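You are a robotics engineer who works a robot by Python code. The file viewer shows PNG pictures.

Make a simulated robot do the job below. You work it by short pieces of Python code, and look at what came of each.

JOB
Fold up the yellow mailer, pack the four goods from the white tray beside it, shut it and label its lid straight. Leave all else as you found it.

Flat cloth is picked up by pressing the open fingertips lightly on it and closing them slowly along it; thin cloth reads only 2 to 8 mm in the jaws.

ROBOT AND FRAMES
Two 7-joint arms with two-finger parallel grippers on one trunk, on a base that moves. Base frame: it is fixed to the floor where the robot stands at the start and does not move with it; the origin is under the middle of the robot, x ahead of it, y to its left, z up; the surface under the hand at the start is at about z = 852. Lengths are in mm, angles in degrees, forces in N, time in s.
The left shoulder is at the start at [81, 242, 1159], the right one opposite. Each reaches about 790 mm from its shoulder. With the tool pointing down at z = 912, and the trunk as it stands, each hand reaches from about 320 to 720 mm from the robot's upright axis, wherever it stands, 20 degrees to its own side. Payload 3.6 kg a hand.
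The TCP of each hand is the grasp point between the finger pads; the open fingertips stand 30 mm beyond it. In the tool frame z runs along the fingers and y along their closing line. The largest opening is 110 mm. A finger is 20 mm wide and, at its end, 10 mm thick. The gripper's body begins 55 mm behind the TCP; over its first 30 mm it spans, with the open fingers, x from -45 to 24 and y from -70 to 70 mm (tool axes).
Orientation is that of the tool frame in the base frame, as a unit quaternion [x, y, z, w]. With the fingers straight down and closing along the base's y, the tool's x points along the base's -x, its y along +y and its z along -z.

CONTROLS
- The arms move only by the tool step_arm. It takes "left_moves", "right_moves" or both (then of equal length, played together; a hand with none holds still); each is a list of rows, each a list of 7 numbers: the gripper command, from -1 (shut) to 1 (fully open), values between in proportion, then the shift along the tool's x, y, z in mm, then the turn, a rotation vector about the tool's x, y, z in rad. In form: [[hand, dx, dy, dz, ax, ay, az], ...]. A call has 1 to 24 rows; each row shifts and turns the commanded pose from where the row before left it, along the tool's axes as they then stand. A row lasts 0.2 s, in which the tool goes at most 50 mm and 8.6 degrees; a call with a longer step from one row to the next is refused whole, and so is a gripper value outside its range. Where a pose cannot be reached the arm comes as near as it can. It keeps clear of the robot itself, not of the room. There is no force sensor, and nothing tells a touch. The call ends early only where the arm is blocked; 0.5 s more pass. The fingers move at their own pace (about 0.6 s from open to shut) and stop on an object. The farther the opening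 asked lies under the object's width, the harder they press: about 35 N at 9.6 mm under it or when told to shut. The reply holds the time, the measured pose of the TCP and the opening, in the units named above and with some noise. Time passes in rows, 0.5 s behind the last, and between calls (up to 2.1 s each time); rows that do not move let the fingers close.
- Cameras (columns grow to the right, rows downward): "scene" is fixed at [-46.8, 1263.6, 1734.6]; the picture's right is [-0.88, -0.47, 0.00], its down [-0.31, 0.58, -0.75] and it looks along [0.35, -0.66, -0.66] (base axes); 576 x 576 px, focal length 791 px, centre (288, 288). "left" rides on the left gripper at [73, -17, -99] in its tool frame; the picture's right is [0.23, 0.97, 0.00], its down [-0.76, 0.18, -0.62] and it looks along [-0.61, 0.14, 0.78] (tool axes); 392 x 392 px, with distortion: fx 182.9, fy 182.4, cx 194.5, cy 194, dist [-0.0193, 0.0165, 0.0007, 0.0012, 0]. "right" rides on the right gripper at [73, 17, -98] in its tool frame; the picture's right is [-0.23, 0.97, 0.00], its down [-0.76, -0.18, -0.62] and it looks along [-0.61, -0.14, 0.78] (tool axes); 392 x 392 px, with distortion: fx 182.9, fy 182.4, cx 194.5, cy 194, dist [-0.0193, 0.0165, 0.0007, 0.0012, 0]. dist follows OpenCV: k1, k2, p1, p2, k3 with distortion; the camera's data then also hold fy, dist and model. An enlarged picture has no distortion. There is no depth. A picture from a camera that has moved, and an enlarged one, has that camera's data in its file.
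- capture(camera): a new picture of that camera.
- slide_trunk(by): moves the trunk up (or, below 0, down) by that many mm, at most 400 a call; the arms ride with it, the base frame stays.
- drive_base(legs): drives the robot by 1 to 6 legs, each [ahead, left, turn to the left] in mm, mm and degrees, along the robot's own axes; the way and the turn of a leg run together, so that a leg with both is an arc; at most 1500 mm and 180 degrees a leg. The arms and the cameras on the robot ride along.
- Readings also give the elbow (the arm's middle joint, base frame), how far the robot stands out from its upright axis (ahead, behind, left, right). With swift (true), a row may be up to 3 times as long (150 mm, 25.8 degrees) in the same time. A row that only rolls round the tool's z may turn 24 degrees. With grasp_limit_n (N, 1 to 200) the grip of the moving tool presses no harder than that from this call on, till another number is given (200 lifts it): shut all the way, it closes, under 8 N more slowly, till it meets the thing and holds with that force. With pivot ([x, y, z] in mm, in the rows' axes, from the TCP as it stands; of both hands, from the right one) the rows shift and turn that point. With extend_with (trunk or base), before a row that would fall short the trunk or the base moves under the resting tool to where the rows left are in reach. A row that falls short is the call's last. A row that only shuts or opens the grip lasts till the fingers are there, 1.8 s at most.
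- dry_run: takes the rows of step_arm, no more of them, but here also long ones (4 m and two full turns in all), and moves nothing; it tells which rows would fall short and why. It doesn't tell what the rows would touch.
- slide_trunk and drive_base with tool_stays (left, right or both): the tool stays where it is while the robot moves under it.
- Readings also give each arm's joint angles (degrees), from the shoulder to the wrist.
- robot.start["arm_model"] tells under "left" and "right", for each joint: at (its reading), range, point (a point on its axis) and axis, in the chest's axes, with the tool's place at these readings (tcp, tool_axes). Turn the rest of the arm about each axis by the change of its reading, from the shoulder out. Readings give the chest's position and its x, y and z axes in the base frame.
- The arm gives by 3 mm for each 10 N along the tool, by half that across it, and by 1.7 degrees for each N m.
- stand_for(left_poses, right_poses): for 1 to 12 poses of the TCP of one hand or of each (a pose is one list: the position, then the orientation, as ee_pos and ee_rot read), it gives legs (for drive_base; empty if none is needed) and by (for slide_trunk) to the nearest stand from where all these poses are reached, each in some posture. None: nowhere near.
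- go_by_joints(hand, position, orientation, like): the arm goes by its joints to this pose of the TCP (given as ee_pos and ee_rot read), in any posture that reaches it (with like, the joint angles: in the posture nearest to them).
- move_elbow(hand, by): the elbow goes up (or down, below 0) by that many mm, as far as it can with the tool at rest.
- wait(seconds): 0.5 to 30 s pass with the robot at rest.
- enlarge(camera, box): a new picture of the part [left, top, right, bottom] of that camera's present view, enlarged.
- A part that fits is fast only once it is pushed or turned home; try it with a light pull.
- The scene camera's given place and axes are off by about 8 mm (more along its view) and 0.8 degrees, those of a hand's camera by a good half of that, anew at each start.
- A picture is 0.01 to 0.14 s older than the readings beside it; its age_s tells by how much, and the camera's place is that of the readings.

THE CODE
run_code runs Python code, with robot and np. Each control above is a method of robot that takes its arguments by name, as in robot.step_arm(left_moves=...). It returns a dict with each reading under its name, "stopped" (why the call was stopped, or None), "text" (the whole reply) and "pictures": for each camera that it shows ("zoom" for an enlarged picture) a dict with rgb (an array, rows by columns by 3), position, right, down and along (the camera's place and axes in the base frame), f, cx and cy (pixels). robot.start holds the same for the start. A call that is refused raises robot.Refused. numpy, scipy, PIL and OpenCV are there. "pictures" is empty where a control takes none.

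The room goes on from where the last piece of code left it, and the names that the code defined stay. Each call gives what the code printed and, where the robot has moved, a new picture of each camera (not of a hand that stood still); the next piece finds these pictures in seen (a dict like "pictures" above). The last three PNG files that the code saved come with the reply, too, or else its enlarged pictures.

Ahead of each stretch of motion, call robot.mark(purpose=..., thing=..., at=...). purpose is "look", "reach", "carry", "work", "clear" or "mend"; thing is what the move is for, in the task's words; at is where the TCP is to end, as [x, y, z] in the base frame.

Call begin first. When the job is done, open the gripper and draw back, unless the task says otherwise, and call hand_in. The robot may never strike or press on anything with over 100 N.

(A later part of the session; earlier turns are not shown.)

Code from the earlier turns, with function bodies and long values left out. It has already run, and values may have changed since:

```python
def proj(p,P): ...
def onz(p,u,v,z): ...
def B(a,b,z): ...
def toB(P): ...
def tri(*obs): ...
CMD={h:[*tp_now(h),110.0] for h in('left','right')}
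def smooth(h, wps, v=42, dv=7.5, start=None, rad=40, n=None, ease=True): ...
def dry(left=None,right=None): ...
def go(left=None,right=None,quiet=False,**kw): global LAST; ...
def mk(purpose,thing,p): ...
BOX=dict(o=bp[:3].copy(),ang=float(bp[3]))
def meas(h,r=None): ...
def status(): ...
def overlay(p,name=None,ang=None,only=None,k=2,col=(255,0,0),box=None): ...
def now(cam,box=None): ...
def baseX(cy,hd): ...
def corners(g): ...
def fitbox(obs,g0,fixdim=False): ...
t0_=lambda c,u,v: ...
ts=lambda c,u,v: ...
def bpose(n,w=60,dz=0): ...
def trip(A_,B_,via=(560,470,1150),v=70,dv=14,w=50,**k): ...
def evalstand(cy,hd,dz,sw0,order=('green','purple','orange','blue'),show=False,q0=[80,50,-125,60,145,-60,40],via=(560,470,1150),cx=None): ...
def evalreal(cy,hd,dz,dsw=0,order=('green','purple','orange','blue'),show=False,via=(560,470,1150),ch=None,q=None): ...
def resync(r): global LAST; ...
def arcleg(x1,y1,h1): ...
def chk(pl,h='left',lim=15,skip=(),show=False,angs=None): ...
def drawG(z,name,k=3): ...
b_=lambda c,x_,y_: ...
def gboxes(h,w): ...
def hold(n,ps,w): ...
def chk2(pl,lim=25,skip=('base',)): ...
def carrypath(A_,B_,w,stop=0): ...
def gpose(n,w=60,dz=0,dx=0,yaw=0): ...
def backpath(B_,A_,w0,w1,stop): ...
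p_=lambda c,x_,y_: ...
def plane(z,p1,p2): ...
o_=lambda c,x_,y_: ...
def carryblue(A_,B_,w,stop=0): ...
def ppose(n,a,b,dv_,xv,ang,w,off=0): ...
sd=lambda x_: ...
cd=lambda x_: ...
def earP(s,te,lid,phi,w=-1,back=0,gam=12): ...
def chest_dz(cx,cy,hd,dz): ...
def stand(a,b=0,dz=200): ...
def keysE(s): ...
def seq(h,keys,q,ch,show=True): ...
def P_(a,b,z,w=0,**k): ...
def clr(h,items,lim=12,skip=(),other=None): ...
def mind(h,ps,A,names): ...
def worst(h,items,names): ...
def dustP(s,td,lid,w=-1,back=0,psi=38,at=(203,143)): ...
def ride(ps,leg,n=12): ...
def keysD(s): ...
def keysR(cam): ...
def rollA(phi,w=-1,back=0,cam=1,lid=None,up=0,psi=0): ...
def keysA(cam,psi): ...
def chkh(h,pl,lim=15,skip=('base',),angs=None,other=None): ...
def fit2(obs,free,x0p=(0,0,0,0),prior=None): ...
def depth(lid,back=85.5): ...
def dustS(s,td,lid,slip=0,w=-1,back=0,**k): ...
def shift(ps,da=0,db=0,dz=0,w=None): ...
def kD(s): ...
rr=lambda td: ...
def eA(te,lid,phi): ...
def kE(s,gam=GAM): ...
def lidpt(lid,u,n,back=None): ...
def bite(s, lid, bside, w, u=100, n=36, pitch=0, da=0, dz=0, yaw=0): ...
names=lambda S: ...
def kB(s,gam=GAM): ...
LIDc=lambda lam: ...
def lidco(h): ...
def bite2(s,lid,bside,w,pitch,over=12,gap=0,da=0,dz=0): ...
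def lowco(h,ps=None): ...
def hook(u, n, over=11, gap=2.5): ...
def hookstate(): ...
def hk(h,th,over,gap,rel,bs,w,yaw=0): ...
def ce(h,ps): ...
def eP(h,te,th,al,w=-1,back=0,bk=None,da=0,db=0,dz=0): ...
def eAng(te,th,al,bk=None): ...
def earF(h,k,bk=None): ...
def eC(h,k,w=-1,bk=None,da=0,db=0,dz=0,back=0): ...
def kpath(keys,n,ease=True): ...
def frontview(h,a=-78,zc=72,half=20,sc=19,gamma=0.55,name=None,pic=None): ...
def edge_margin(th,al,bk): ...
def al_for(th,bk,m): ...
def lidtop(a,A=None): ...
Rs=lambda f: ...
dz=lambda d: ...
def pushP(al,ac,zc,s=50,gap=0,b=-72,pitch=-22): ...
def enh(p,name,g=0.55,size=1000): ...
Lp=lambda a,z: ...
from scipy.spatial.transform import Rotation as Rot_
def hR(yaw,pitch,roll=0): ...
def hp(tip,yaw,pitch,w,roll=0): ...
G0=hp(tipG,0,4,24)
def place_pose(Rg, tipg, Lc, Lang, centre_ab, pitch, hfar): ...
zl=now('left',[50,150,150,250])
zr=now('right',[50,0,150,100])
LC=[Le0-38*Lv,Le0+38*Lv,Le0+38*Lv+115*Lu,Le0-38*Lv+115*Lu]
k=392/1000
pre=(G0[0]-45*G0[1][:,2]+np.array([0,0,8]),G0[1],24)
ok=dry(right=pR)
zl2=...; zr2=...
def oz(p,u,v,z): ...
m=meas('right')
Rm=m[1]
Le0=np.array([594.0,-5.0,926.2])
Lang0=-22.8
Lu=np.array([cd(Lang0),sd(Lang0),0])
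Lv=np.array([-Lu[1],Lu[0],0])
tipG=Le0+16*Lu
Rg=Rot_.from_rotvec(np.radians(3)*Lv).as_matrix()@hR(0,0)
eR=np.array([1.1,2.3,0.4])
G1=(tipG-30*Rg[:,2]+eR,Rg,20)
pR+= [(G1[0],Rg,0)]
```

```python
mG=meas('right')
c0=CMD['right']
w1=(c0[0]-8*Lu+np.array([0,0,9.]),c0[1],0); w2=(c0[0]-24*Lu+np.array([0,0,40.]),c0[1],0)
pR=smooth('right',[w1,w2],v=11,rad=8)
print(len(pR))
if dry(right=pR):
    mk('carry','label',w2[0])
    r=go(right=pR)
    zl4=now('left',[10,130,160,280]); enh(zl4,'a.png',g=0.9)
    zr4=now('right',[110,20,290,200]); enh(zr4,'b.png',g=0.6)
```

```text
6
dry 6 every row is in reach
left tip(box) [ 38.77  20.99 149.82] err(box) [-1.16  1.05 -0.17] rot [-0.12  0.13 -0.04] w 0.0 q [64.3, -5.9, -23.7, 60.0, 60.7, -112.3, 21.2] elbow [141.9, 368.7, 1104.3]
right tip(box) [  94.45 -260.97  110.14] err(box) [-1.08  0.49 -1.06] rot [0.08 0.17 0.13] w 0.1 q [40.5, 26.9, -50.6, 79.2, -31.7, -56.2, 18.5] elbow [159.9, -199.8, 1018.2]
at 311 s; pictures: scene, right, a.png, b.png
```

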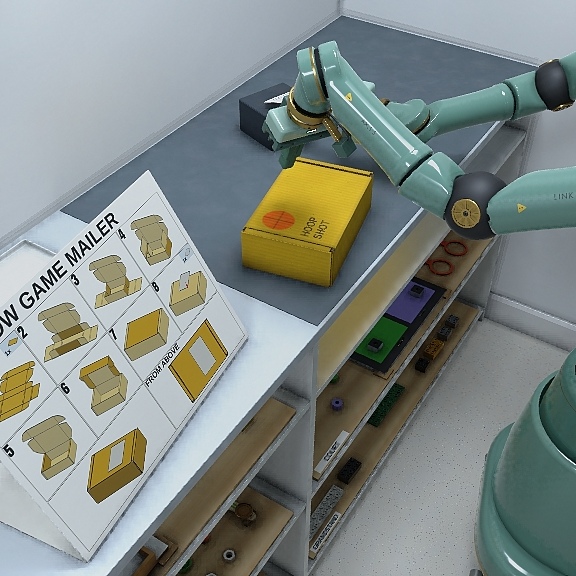

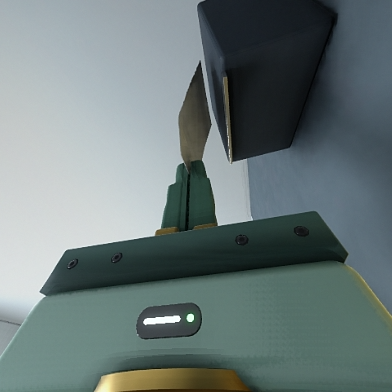

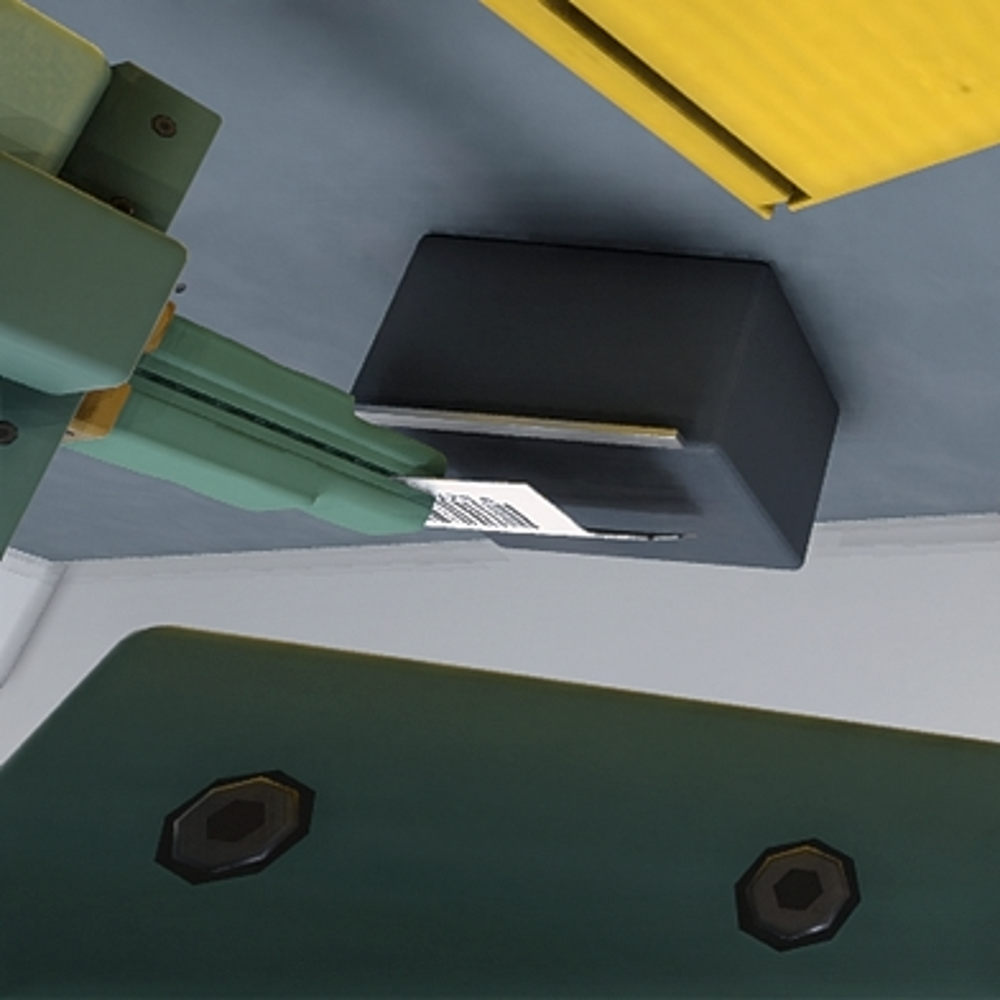

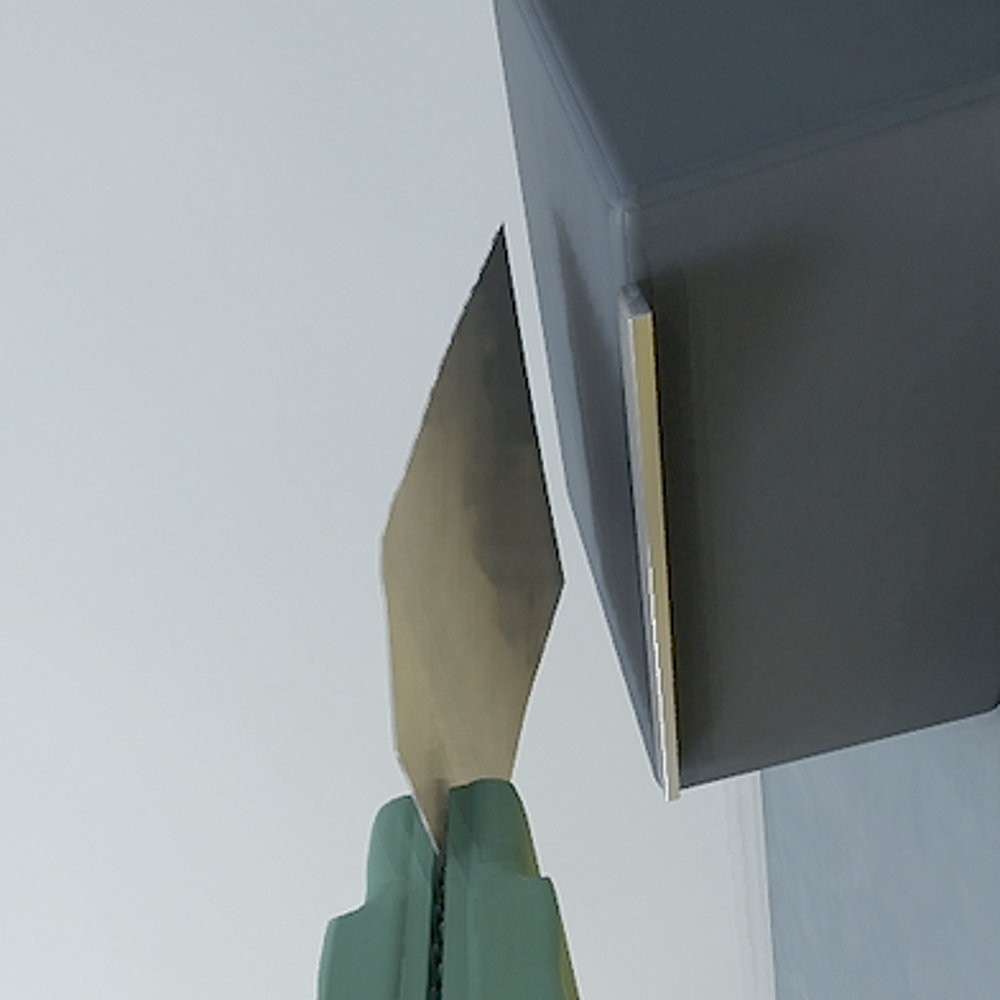

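```python
from scipy.optimize import least_squares
LW,LLn=76.6,117.5
def labpts(x,hpz):
    # x: along, side, up offsets of near-edge centre from the tip (label axes), yaw, pitch0, bend1, bend2
    p,R=hpz[0],hpz[1]
    Rl=R@RLrel@Rot_.from_euler('ZY',[x[3],x[4]],degrees=True).as_matrix()
    o=p+30*R[:,2]+R@RLrel@np.array(x[:3])
    pts=[o]; a=0
    for bnd in (0,x[5],x[6]):
        a+=bnd; pts.append(pts[-1]+Rl@np.array([cd(a),0,-sd(a)])*LLn/3)
    return {(i,s):pts[i]+s*LW/2*Rl[:,1] for i in range(4) for s in (1,-1)}
RLrel=Rg.T@Rot_.from_euler('ZY',[Lang0,3],degrees=True).as_matrix()
m4=meas('right')
obsL=[(zr4,(0,-1),398,752),(zr4,(1,-1),382,540),(zr4,(2,-1),460,322),(zr4,(3,-1),502,224),(zr4,(3,1),564,581),(zr4,(2,1),525,712),
      (zl4,(0,1),526,482),(zl4,(1,1),592,536),(zl4,(2,1),650,539),(zl4,(3,1),697,535)]
def resL(x,obs,m):
    P=labpts(x,m); return np.concatenate([np.ravel(proj(p,P[key]))/k-np.array([u,v]) for p,key,u,v in obs])
s=least_squares(resL,[-16,0,0,0,0,10,5],args=(obsL,m4),loss='soft_l1',f_scale=4); XL=s.x
print(np.round(s.x,2)); print(np.round(resL(s.x,obsL,m4).reshape(-1,2),1))
P=labpts(XL,m4)
for kk in P: print(kk,np.round(P[kk],1))
print(m4[0]+30*m4[1][:,2])
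```

```text
[-15.95  -0.99  -0.34   0.95  -0.72  19.65  -0.98]
[[ 0.3  1.2]
 [-1.5 -2.7]
 [-9.5 38.9]
 [ 0.9 -4.2]
 [-0.9  1.1]
 [ 6.1 -2.6]
 [-0.4 -0. ]
 [-1.2 -2.2]
 [ 2.1 -4.7]
 [ 4.9  1.7]]
(0, 1) [585.6  41.6 966. ]
(0, -1) [557.3 -29.6 966. ]
(1, 1) [622.   27.1 964.3]
(1, -1) [593.7 -44.  964.3]
(2, 1) [655.7  13.7 949.6]
(2, -1) [627.4 -57.5 949.5]
(3, 1) [689.7   0.2 935.5]
(3, -1) [661.3 -71.  935.4]
[586.57   0.79 965.44]
at 311 s; pictures: none, as the robot has not moved
```

```python
def labhand(x,far_a,far_b,far_h,yaw=0,pitch=3,zl=72.4):
    Rl=Rot_.from_euler('ZY',[BOX['ang']+yaw,pitch],degrees=True).as_matrix()
    R=Rl@(RLrel@Rot_.from_euler('ZY',[x[3],x[4]],degrees=True).as_matrix()).T
    P=labpts(x,(np.zeros(3),R)); far=(P[(3,1)]+P[(3,-1)])/2
    return (B(far_a,far_b,zl+far_h)-far,R,0)
hovR=labhand(XL,58,-19.7,12)
print(toB(hovR[0]+30*hovR[1][:,2]))
c0=CMD['right']
Rmid=(Rot_.from_rotvec(0.55*Rot_.from_matrix(hovR[1]@c0[1].T).as_rotvec())).as_matrix()@c0[1]
tipm=B(5,-150,130)
pR=smooth('right',[(tipm-30*Rmid[:,2],Rmid,0),hovR],v=30,dv=4,rad=60)
preL=P_(39,-20,122,0,yaw=-40,la=-20,lb=14)
pL=smooth('left',[preL],n=5)
pL=[CMD['left']]*(len(pR)-len(pL))+pL
print(len(pR))
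for p,l in zip(pR,pL):
    P=labpts(XL,p); pts=np.array([toB(v) for v in P.values()])
    print(np.round(toB(p[0]+30*p[1][:,2])), 'far z',np.round(pts[6:,2],1), 'farL',np.round(pts[6,:2]),'h1L',np.round(pts[2]),'L',np.round(toB(l[0]+30*l[1][:,2])))
chkh('right',pR,lim=30,other=pL)
dry(left=pL,right=pR)
```

```text
[-37.7  -18.98 115.29]
11
[  85. -248.  114.] far z [83.8 83.8] farL [ 187. -261.] h1L [ 123. -226.  113.] L [ 40.  20. 150.]
[  66. -225.  117.] far z [87.5 87.5] farL [ 169. -232.] h1L [ 103. -201.  116.] L [ 40.  20. 150.]
[  48. -203.  121.] far z [91.1 91.2] farL [ 151. -203.] h1L [  84. -176.  120.] L [ 40.  20. 150.]
[  31. -179.  124.] far z [94. 94.] farL [ 134. -174.] h1L [  65. -151.  123.] L [ 40.  20. 150.]
[  15. -155.  126.] far z [95.3 95.4] farL [ 118. -143.] h1L [  47. -124.  124.] L [ 40.  20. 150.]
[   2. -129.  126.] far z [95.3 95.3] farL [ 103. -112.] h1L [ 32. -97. 124.] L [ 40.  20. 150.]
[ -10. -103.  124.] far z [93.8 93.8] farL [ 91. -80.] h1L [ 19. -69. 123.] L [ 40.  13. 145.]
[-19. -75. 122.] far z [90.9 90.9] farL [ 80. -47.] h1L [  8. -40. 120.] L [ 40.   2. 138.]
[-28. -47. 118.] far z [87.7 87.7] farL [ 69. -14.] h1L [ -3. -11. 117.] L [ 39.  -9. 130.]
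[-35. -27. 116.] far z [85.4 85.4] farL [61.  9.] h1L [-11.  10. 115.] L [ 39. -17. 124.]
[-38. -19. 115.] far z [84.4 84.4] farL [58. 19.] h1L [-15.  19. 114.] L [ 39. -20. 122.]
right rows 11 ik err 0.1 board 351 margins [101.  44.  81.  43. 133. 107. 155.] min|j6| 53.0 end q [ 37.  21. -66.  98. -31. -53.   8.] elbow [-372. -359.  136.]
right close: {('outerR', 'body'): (8.8, 5), ('stripR', 'body'): (11.5, 5), ('front', 'body'): (12.8, 5), ('flap', 'body'): (9.1, 5), ('fearR', 'body'): (12.7, 5), ('innerR', 'body'): (17.0, 5), ('cherryR', 'body'): (9.2, 5), ('lid', 'body'): (14.9, 6), ('dustR', 'body'): (21.7, 5), ('lid', 'shank+'): (29.3, 10)}
dry 11 every row is in reach
at 311 s; pictures: scene
```

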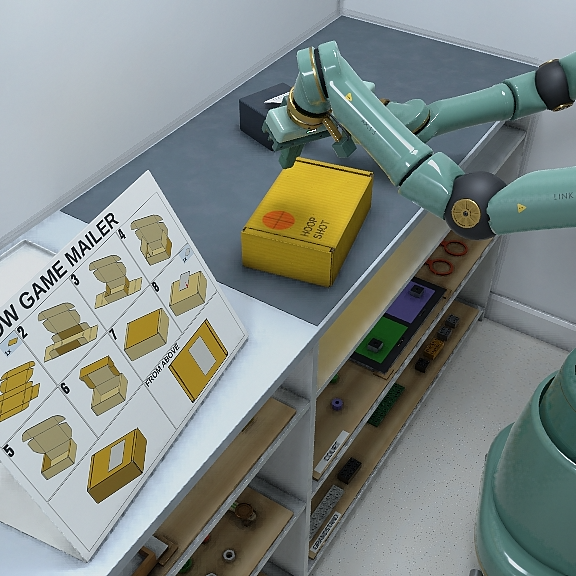

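```python
tipm=B(-25,-155,133)
pR=smooth('right',[(tipm-30*Rmid[:,2],Rmid,0),hovR],v=30,dv=4,rad=60)
pL=smooth('left',[preL],n=5)
pL=[CMD['left']]*(len(pR)-len(pL))+pL
chkh('right',pR,lim=30,other=pL)
if dry(left=pL,right=pR):
    mk('carry','label',hovR[0])
    r=go(left=pL,right=pR)
    zs5=now('scene',[265,150,365,250]); enh(zs5,'a.png',g=0.9)
    zl5=now('left'); enh(zl5,'b.png',g=0.9)
    zr5=now('right',[110,20,290,200]); enh(zr5,'c.png',g=0.6)
```

```text
right rows 12 ik err 0.1 board 351 margins [ 98.  44.  81.  38. 133. 104. 155.] min|j6| 53.0 end q [ 37.  21. -66.  98. -31. -53.   7.] elbow [-372. -359.  136.]
right close: {('outerR', 'body'): (29.4, 5), ('flap', 'body'): (29.6, 6), ('cherryR', 'body'): (29.7, 6), ('lid', 'shank+'): (29.3, 11)}
dry 12 every row is in reach
left tip(box) [ 37.06 -20.65 122.89] err(box) [-1.87 -0.58  0.89] rot [-0.14  0.14 -0.01] w 0.0 q [64.3, -9.6, -27.4, 54.3, 55.8, -104.1, 20.0] elbow [140.7, 343.0, 1104.8]
right tip(box) [-40.04 -19.17 114.52] err(box) [-2.35 -0.2  -0.9 ] rot [ 0.04 -0.26  0.  ] w 0.2 q [36.7, 20.9, -65.9, 98.8, -31.9, -53.1, 7.8] elbow [138.5, -174.4, 990.7]
at 314 s; pictures: scene, right, left, a.png, b.png, c.png
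```

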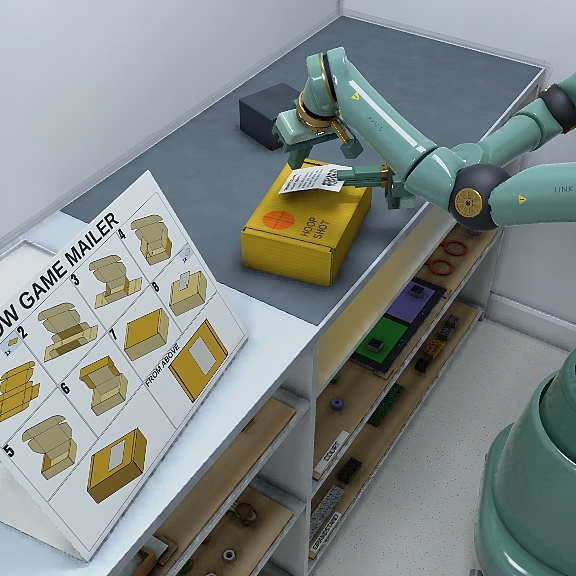

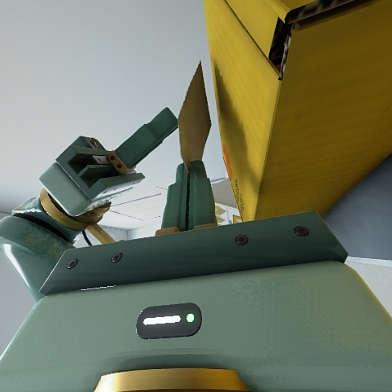

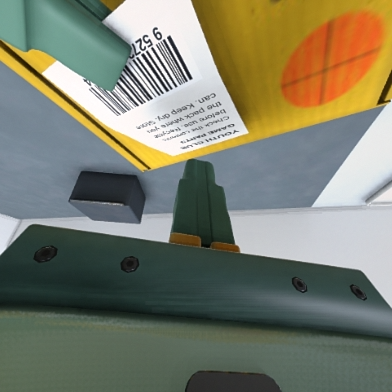

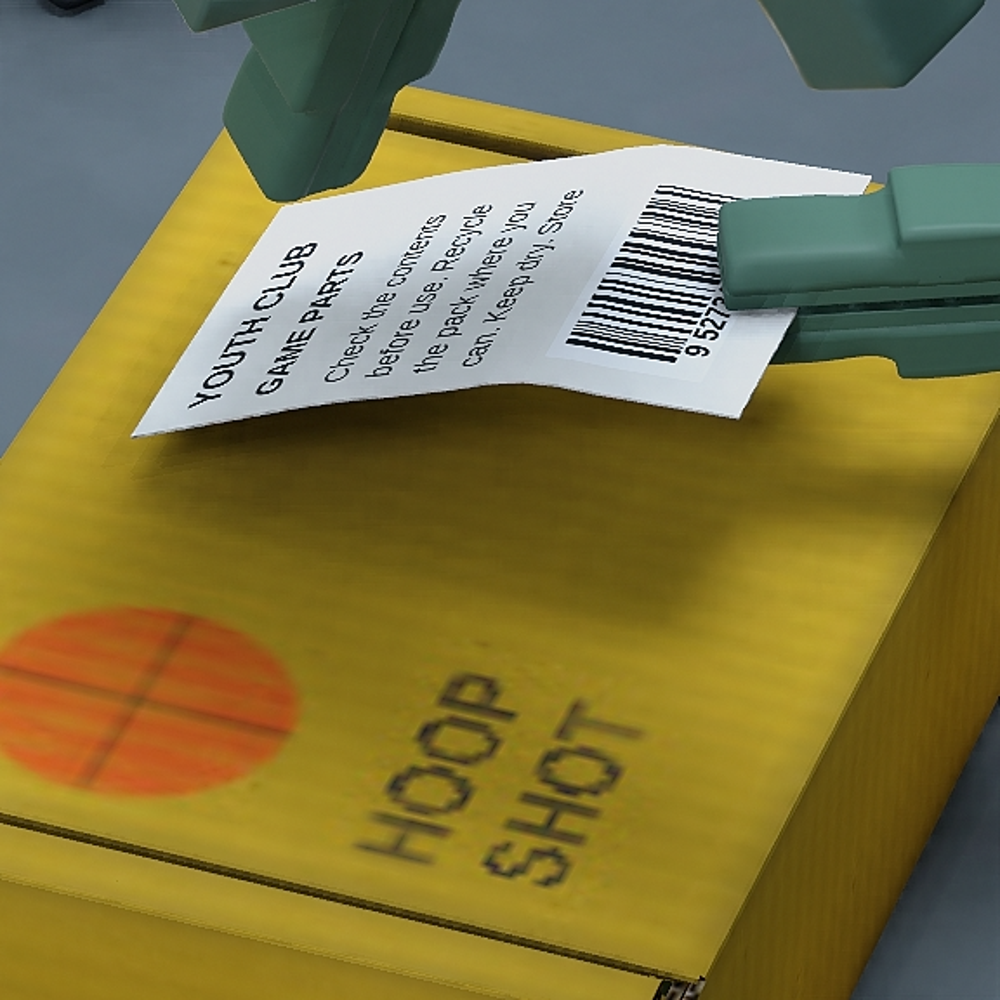

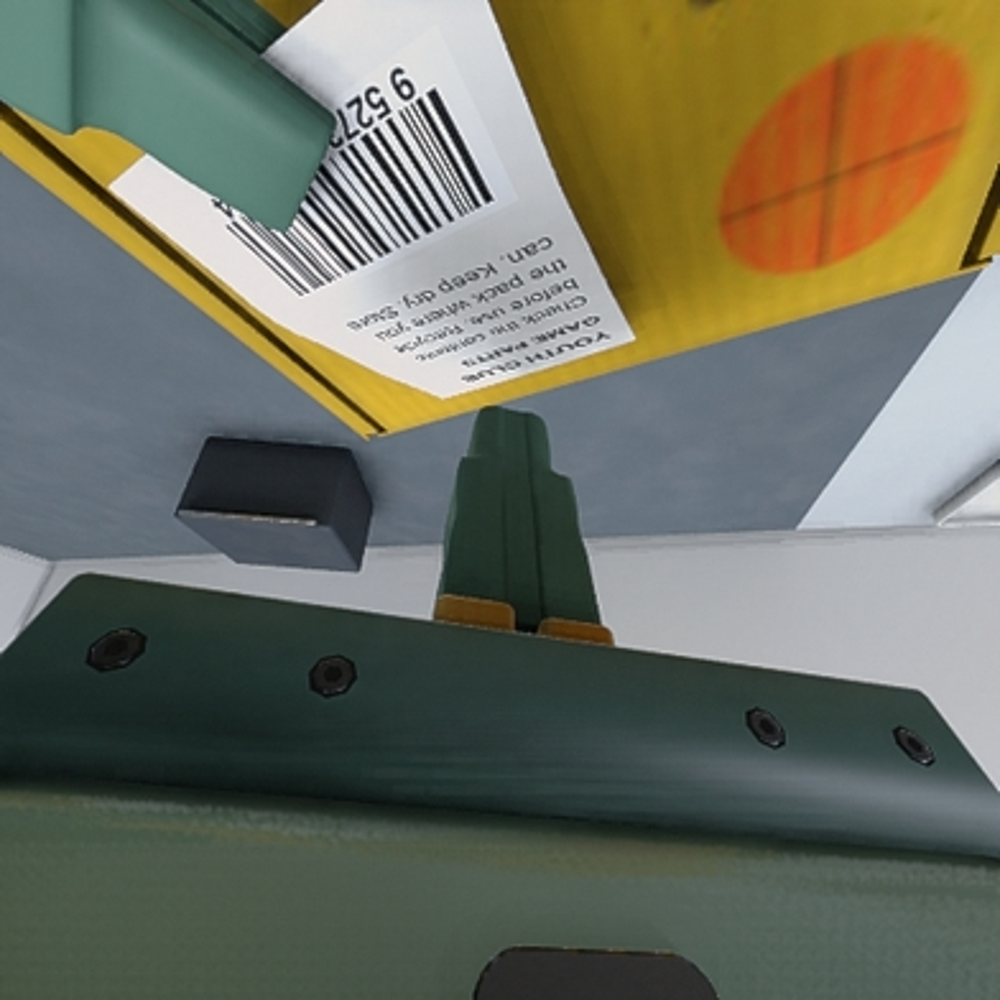

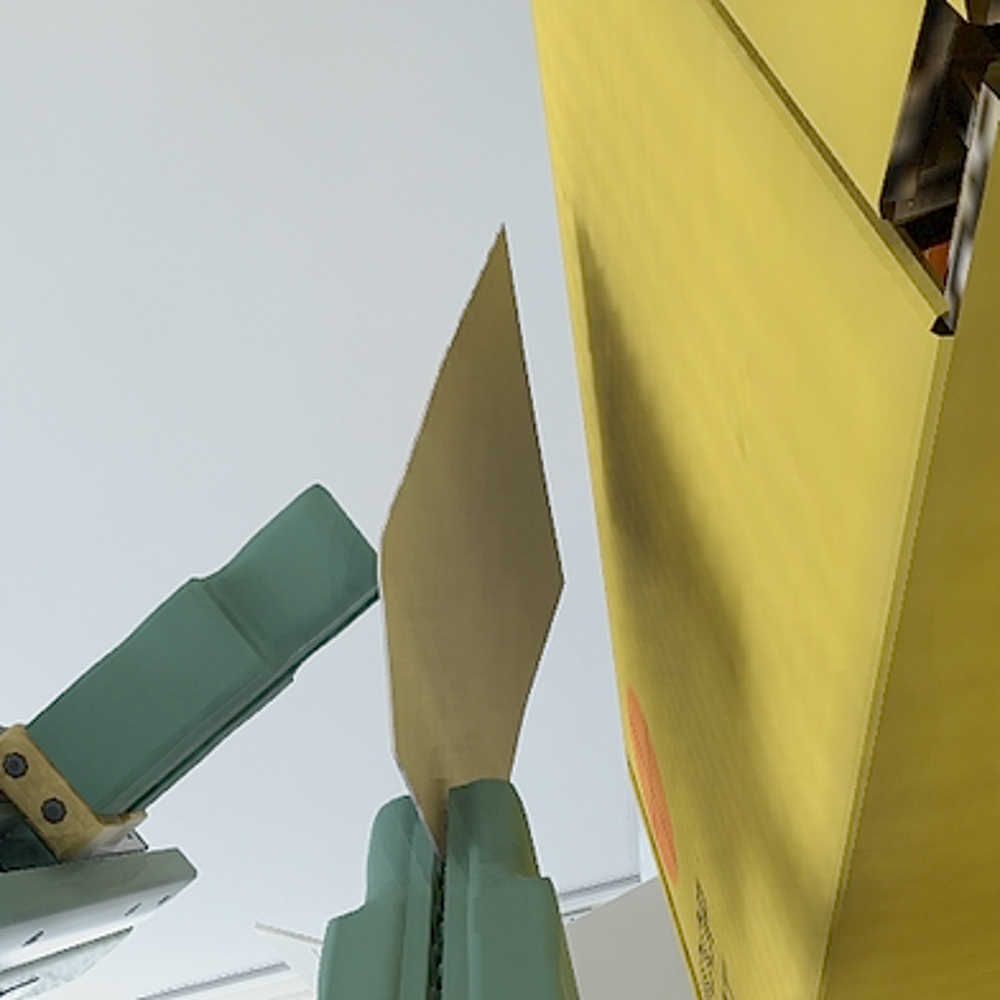

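```python
ks=576/1000
def ozs(p,u,v,z): return toB(np.array(onz(p,u*ks,v*ks,z)))
zl_=855.3+72.4
def ang2(p,q): d=q-p; return np.degrees(np.arctan2(d[1],d[0]))
fe=[ozs(zs5,702,975,zl_),ozs(zs5,1000,405,zl_)]; be=[ozs(zs5,0,465,zl_),ozs(zs5,225,125,zl_)]; le=[ozs(zs5,702,977,zl_),ozs(zs5,0,812,zl_)]; re_=[ozs(zs5,530,160,zl_),ozs(zs5,385,130,zl_)]
for n_,e in (('front',fe),('back',be),('left',le),('right',re_)): print(n_,np.round(e,1).tolist(),round(ang2(*e),2))
m5=meas('right'); P=labpts(XL,m5)
ob5={(3,1):(131,437),(3,-1):(283,207),(0,-1):(871,176),(0,1):(741,419),(1,1):(523,381),(1,-1):(668,145)}
S={}
for kk,(u,v) in ob5.items():
    S[kk]=ozs(zs5,u,v,P[kk][2]); print(kk,np.round(S[kk],1),np.round(toB(P[kk]),1))
print('scene: far edge',ang2(S[(3,1)],S[(3,-1)]),'near',ang2(S[(0,1)],S[(0,-1)]),'h1',ang2(S[(1,1)],S[(1,-1)]))
print('model',ang2(toB(P[(3,1)]),toB(P[(3,-1)])))
def ozl(p,u,v,z): return toB(np.array(onz(p,u*k,v*k,z)))
fl=[ozl(zl5,635,339,P[(3,1)][2]),ozl(zl5,444,398,P[(3,1)][2])]; bl=[ozl(zl5,992,264,zl_),ozl(zl5,386,433,zl_)]
print('Lcam far',np.round(fl,1),ang2(*fl),'back',np.round(bl,1),ang2(*bl), 'nearR',np.round(ozl(zl5,108,187,P[(0,-1)][2]),1))
print(np.round(toB(np.array(tri((zl5,635*k,339*k),(zs5,131*ks,437*ks),(zr5,564*k,581*k))[0])),1),np.round(toB(np.array(tri((zl5,444*k,398*k),(zs5,283*ks,207*ks),(zr5,502*k,224*k))[0])),1))
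zw=now('scene',[235,145,385,295]); overlay(zw,'a.png',only=['lid'])
```

```text
front [[-79.3, 108.6, 72.4], [-81.2, -61.5, 72.4]] -90.63
back [[76.4, 17.2, 72.4], [76.2, -97.4, 72.4]] -90.08
left [[-79.4, 109.1, 72.4], [41.3, 108.4, 72.4]] -0.3
right [[20.2, -106.1, 72.4], [48.2, -106.2, 72.4]] -0.07
(3, 1) [52.3 16.9 84.1] [55.8 18.4 84.1]
(3, -1) [ 51.6 -59.1  84. ] [ 55.8 -58.2  84. ]
(0, -1) [-55.3 -59.5 115.1] [-56.  -58.2 115.1]
(0, 1) [-55.6  17.9 115.2] [-56.   18.4 115.2]
(1, 1) [-17.6  17.7 113.3] [-16.9  18.4 113.3]
(1, -1) [-18.9 -59.1 113.2] [-16.9 -58.2 113.2]
scene: far edge -90.5648423259886 near -89.76895205348521 h1 -90.91551639693522
model -89.99915761395343
Lcam far [[ 52.5  17.1  84.1]
 [ 52.6 -58.6  84.1]] -89.94678399414221 back [[  77.2  114.6   72.4]
 [  75.2 -109.9   72.4]] -90.52613687053372 nearR [-55.9 -59.3 115.1]
[52.8 16.6 83.9] [ 52.  -58.7  84.4]
at 314 s; pictures: a.png
```

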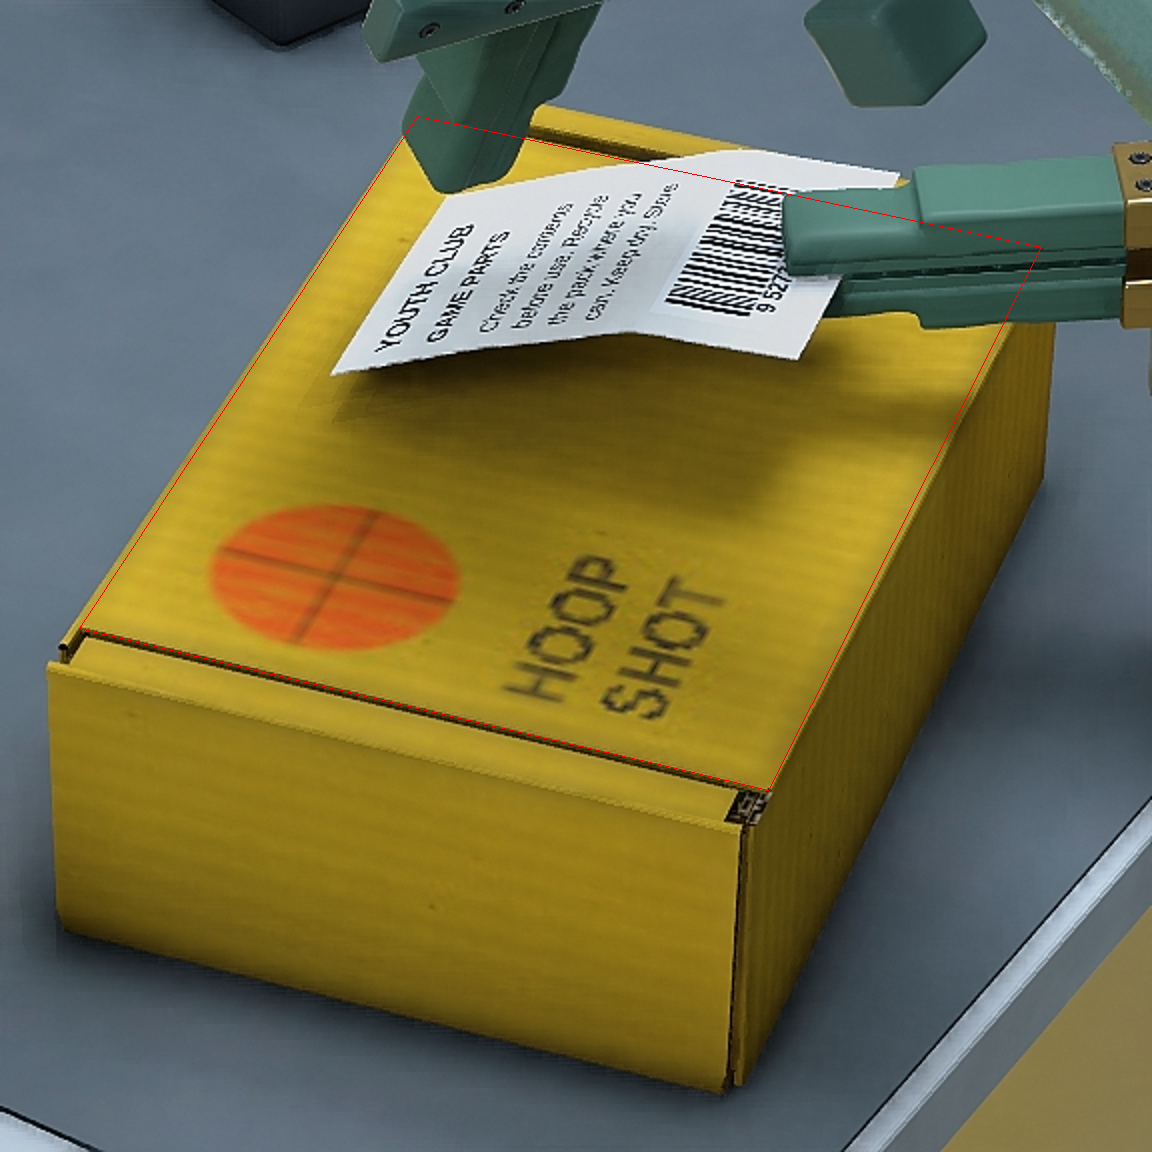

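```python
LLn=114.4
c0=CMD['right']
t1=shift(c0,da=4.0,db=2.2,dz=-6); t2=shift(c0,da=4.0,db=2.2,dz=-11.7); t3=shift(c0,da=2.0,db=2.2,dz=-18.5); t4=shift(c0,da=0.6,db=2.2,dz=-24.6)
pR=[t1,t2,t3,t4]
nearL=P_(40,-18.5,96,0,yaw=-40,la=-18,lb=10)
pL=smooth('left',[nearL],n=4)
chkh('right',pR,lim=14,other=pL)
if dry(left=pL,right=pR):
    mk('carry','label',t4[0])
    r=go(left=pL,right=pR)
    zs6=now('scene',[265,150,365,250]); enh(zs6,'a.png',g=0.9)
    zr6=now('right',[110,20,290,200]); enh(zr6,'c.png',g=0.6)
```

```text
right rows 4 ik err 0.1 board 343 margins [102.  42.  81.  48. 127. 112. 160.] min|j6| 51.0 end q [ 36.  19. -66.  94. -37. -51.  12.] elbow [-377. -353.  130.]
right close: {('lid', 'shank+'): (4.9, 3), ('flap', 'shank+'): (6.3, 3), ('front', 'shank+'): (8.0, 3), ('lid', 'tip+'): (8.4, 3)}
dry 4 every row is in reach
left tip(box) [ 38.02 -18.78  95.56] err(box) [-2.01 -0.23 -0.45] rot [-0.13 -0.03  0.05] w 0.0 q [65.8, -11.1, -29.6, 46.8, 52.8, -100.7, 18.3] elbow [145.0, 337.8, 1110.7]
right tip(box) [-38.84 -17.03  89.  ] err(box) [-1.75 -0.26 -1.83] rot [-0.01 -0.29  0.03] w 0.2 q [35.3, 19.5, -66.2, 94.0, -38.0, -50.3, 11.9] elbow [129.9, -164.2, 983.9]
at 315 s; pictures: scene, right, left, a.png, c.png
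```

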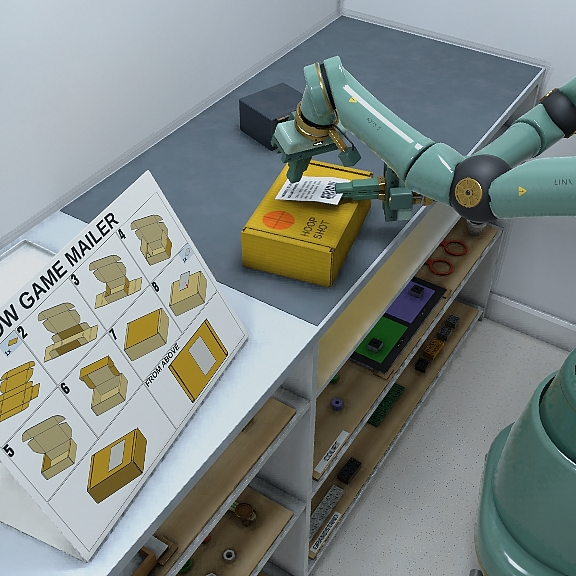

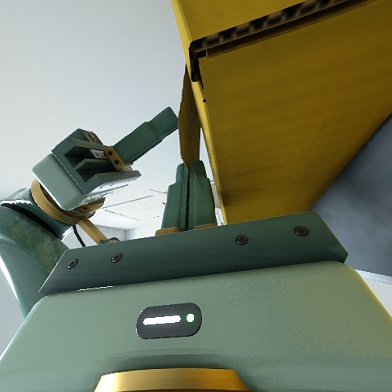

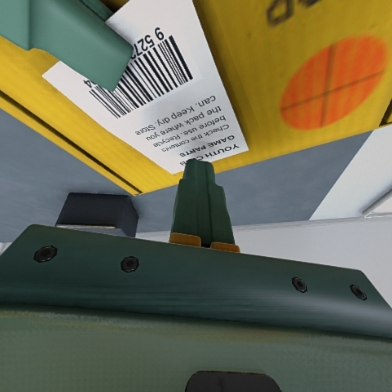

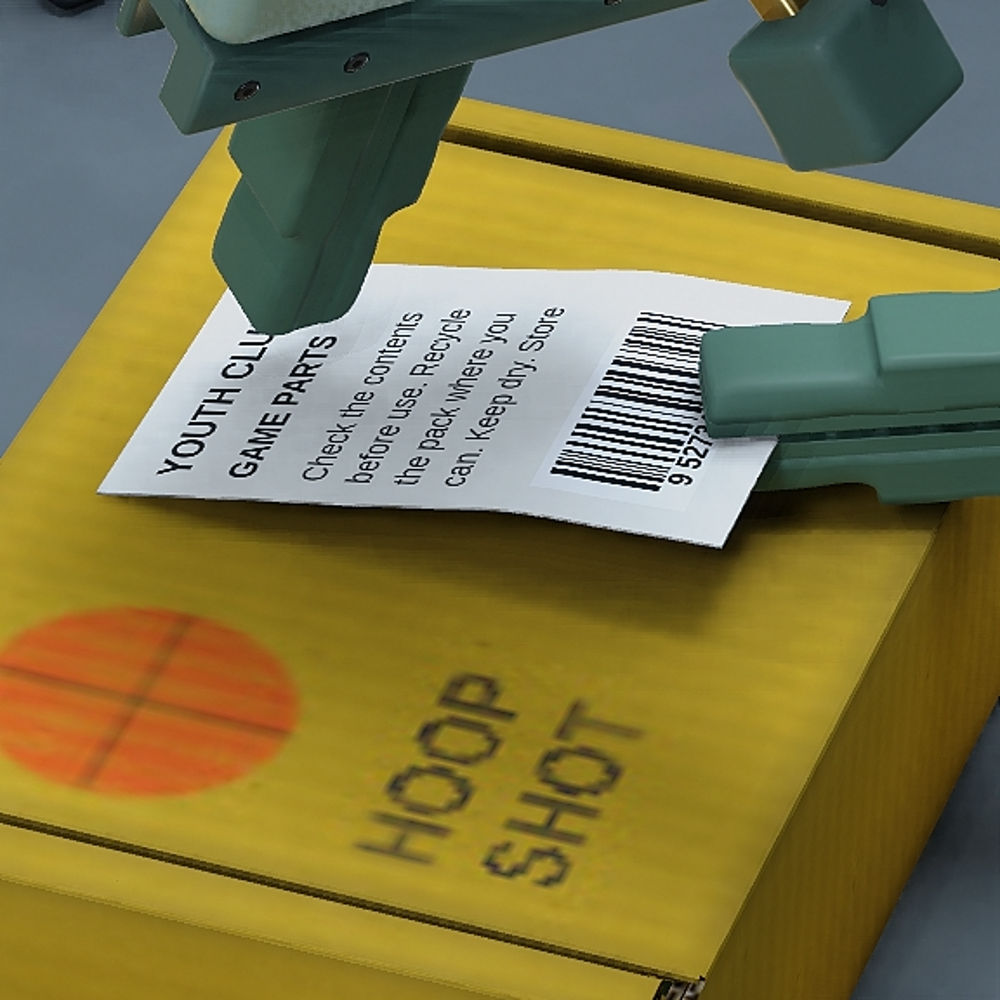

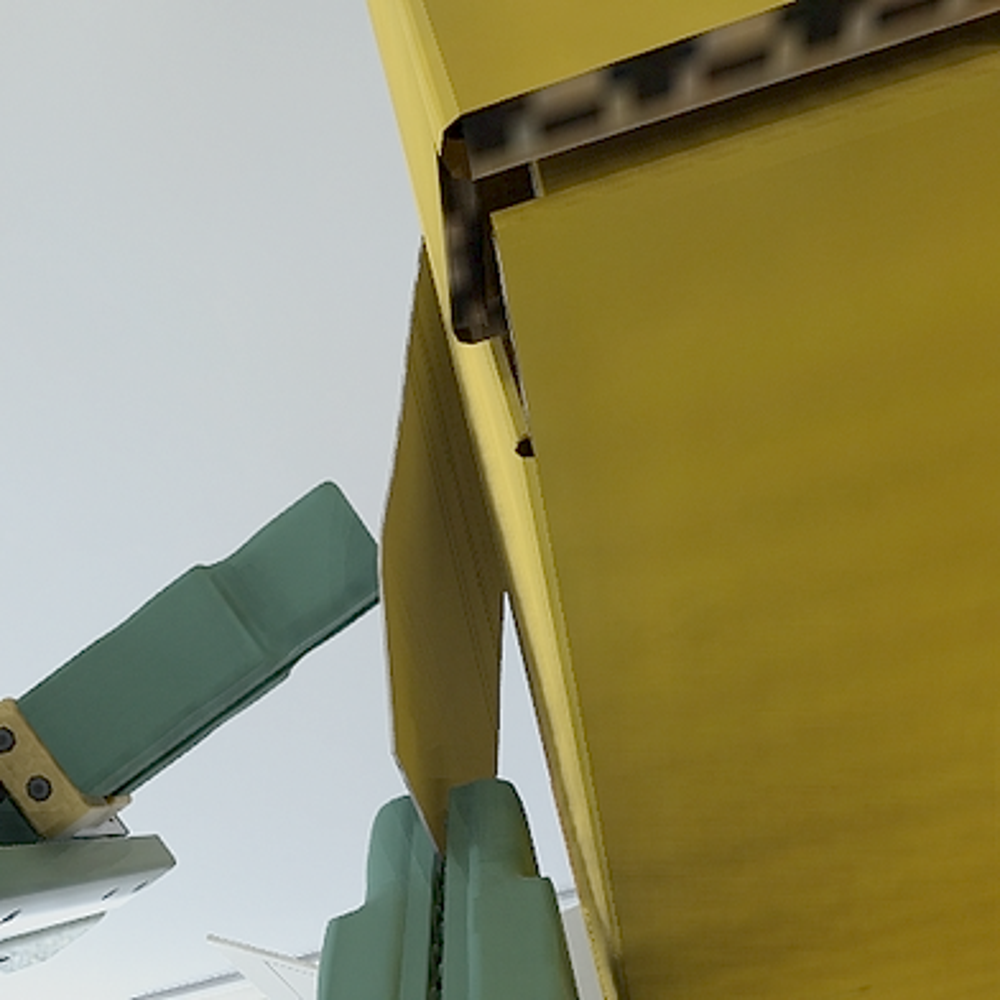

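```python
fl=ozs(zs6,97,492,zl_+0.3); f2=ozs(zs6,229,290,zl_+0.3); nl=ozs(zs6,722,548,855.3+89.6); nr=ozs(zs6,852,303,855.3+89.6)
print(np.round([fl,f2,nl,nr],1), ang2(fl,f2), ang2(nl,fl))
if abs(ang2(nl,fl)+0.2)<1.5:
    pr=lambda a,z,b=-18.5: P_(a,b,z,0,yaw=-40,la=-18,lb=10)
    pL=[pr(41,86),pr(41.5,78.5),pr(41.5,74),pr(41.5,71),pr(41.5,71)]
    mk('work','label',pL[-1][0])
    r=go(left=pL)
    zs7=now('scene',[265,150,365,250]); enh(zs7,'a.png',g=0.9)
    zr7=now('right',[110,20,290,200]); enh(zr7,'c.png',g=0.6)
```

```text
[[ 57.7  19.1  72.7]
 [ 57.3 -46.9  72.7]
 [-54.2  19.4  89.6]
 [-54.1 -57.9  89.6]] -90.38045217991797 -0.14377470298035067
left tip(box) [ 38.53 -17.05  76.48] err(box) [-3.08  1.54  5.43] rot [-0.2  -0.23  0.04] w 0.0 q [65.0, -11.0, -30.6, 44.2, 51.2, -96.0, 15.7] elbow [142.9, 336.9, 1111.4]
right tip(box) [-39.48 -16.91  89.71] err(box) [-2.38 -0.14 -1.1 ] rot [ 0.04 -0.21  0.01] w 0.2 q [35.3, 19.5, -66.3, 93.9, -38.1, -50.2, 12.0] elbow [129.9, -164.2, 983.9]
at 316 s; pictures: scene, left, a.png, c.png
```

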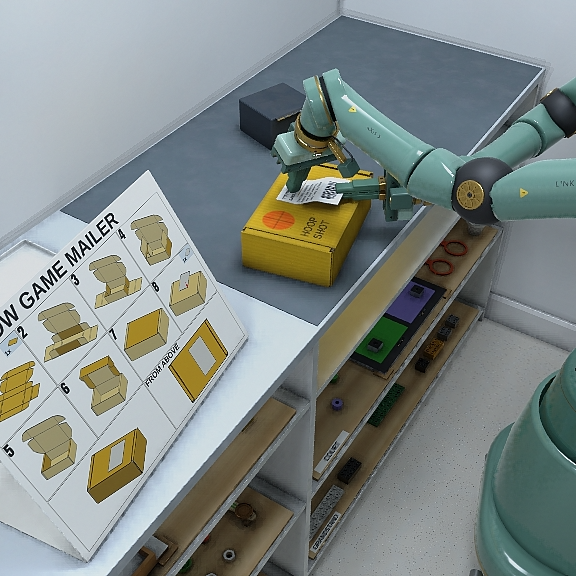

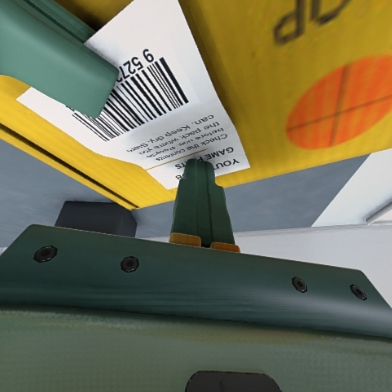

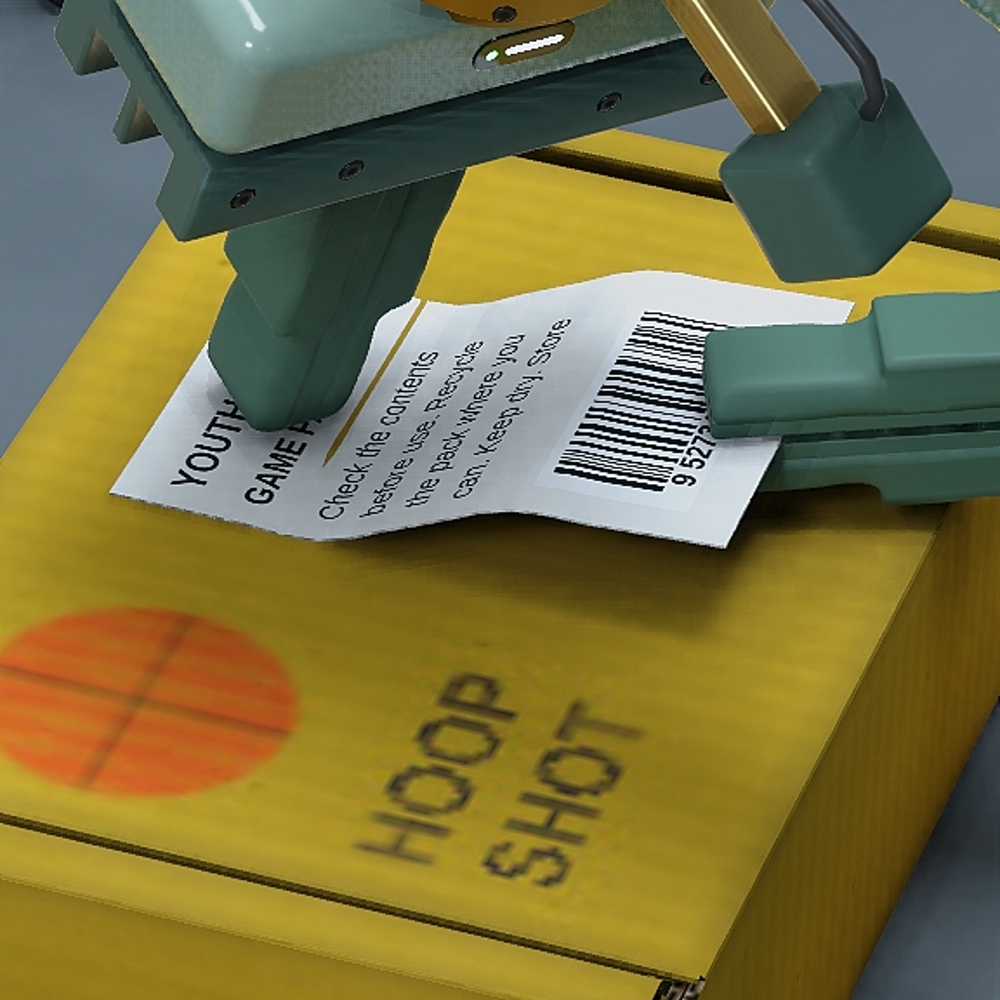

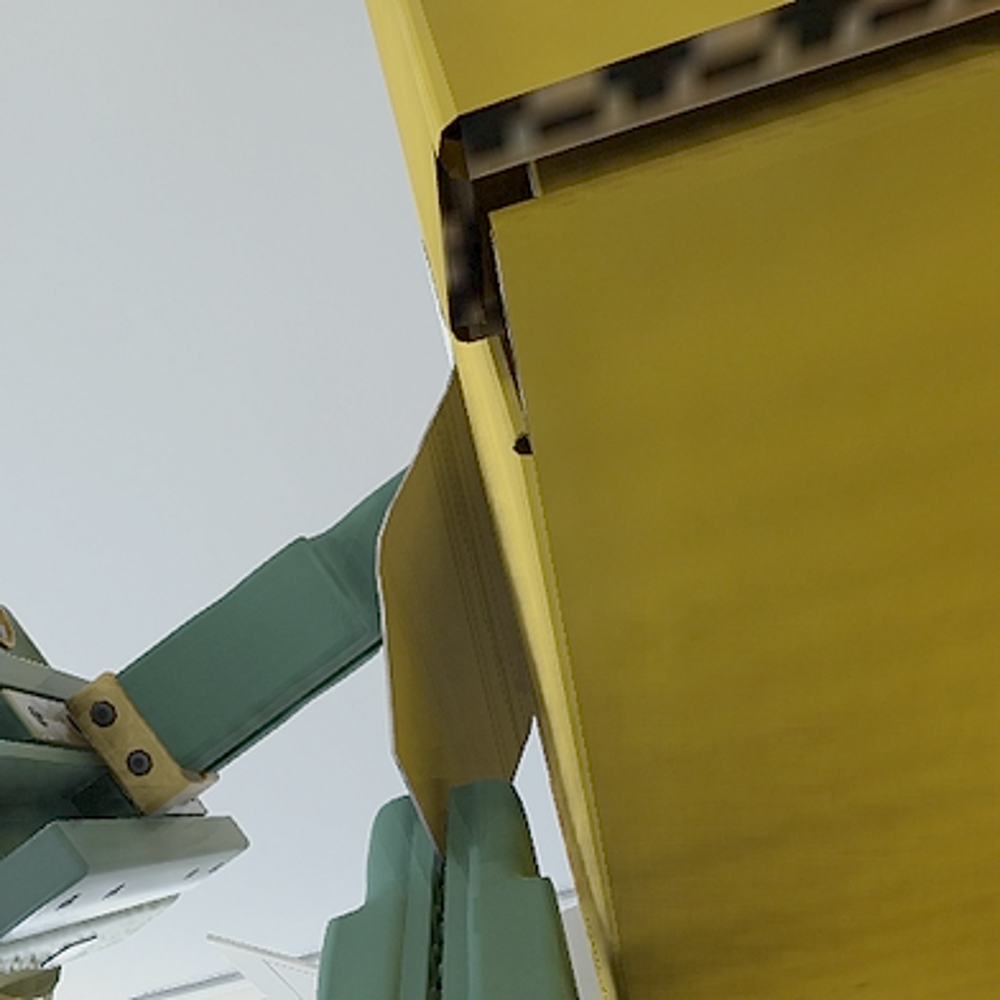

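```python
c0=CMD['right']; zt=c0[1][:,2].copy(); zt[2]=0; zt/=np.linalg.norm(zt)
up=np.array([0,0,1.])
def rb(d,dz,w): return (c0[0]-d*zt+dz*up,c0[1],w)
pR=[rb(0,2.5,7),rb(0,3.5,7),rb(8,3.5,7),rb(22,3.5,7),rb(45,3.5,7),rb(72,4,14),rb(97,4.5,60),rb(113,5,110),rb(120,5,110)]
chkh('right',pR,lim=14,other=[CMD['left']]*len(pR))
if dry(right=pR):
    mk('clear','label',pR[-1][0])
    r=go(right=pR)
    zs8=now('scene',[265,150,365,250]); enh(zs8,'a.png',g=0.9)
    zr8=now('right',[130,20,270,160]); enh(zr8,'c.png',g=0.6)
```

```text
right rows 9 ik err 0.1 board 344 margins [ 88.  42.  79.  28. 123. 104. 161.] min|j6| 50.0 end q [ 22.  31. -68. 116. -41. -60.  11.] elbow [-449. -416.  121.]
right close: {('front', 'shank+'): (6.6, 3), ('lid', 'tip+'): (7.4, 0), ('lid', 'shank+'): (3.9, 0), ('flap', 'shank+'): (5.0, 3), ('front', 'tip+'): (10.3, 4), ('flap', 'tip+'): (8.6, 4)}
dry 9 every row is in reach
left tip(box) [ 38.32 -17.29  76.52] err(box) [-3.3   1.29  5.46] rot [-0.19 -0.23  0.04] w 0.0 q [65.1, -11.0, -30.7, 43.9, 51.1, -95.7, 15.5] elbow [145.2, 337.3, 1111.5]
right tip(box) [-149.83  -60.15   95.77] err(box) [-1.35  1.29  0.11] rot [0.21 0.17 0.14] w 110.0 q [21.4, 30.9, -67.6, 116.6, -40.9, -60.2, 11.2] elbow [75.6, -235.8, 975.9]
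at 319 s; pictures: scene, right, a.png, c.png
```

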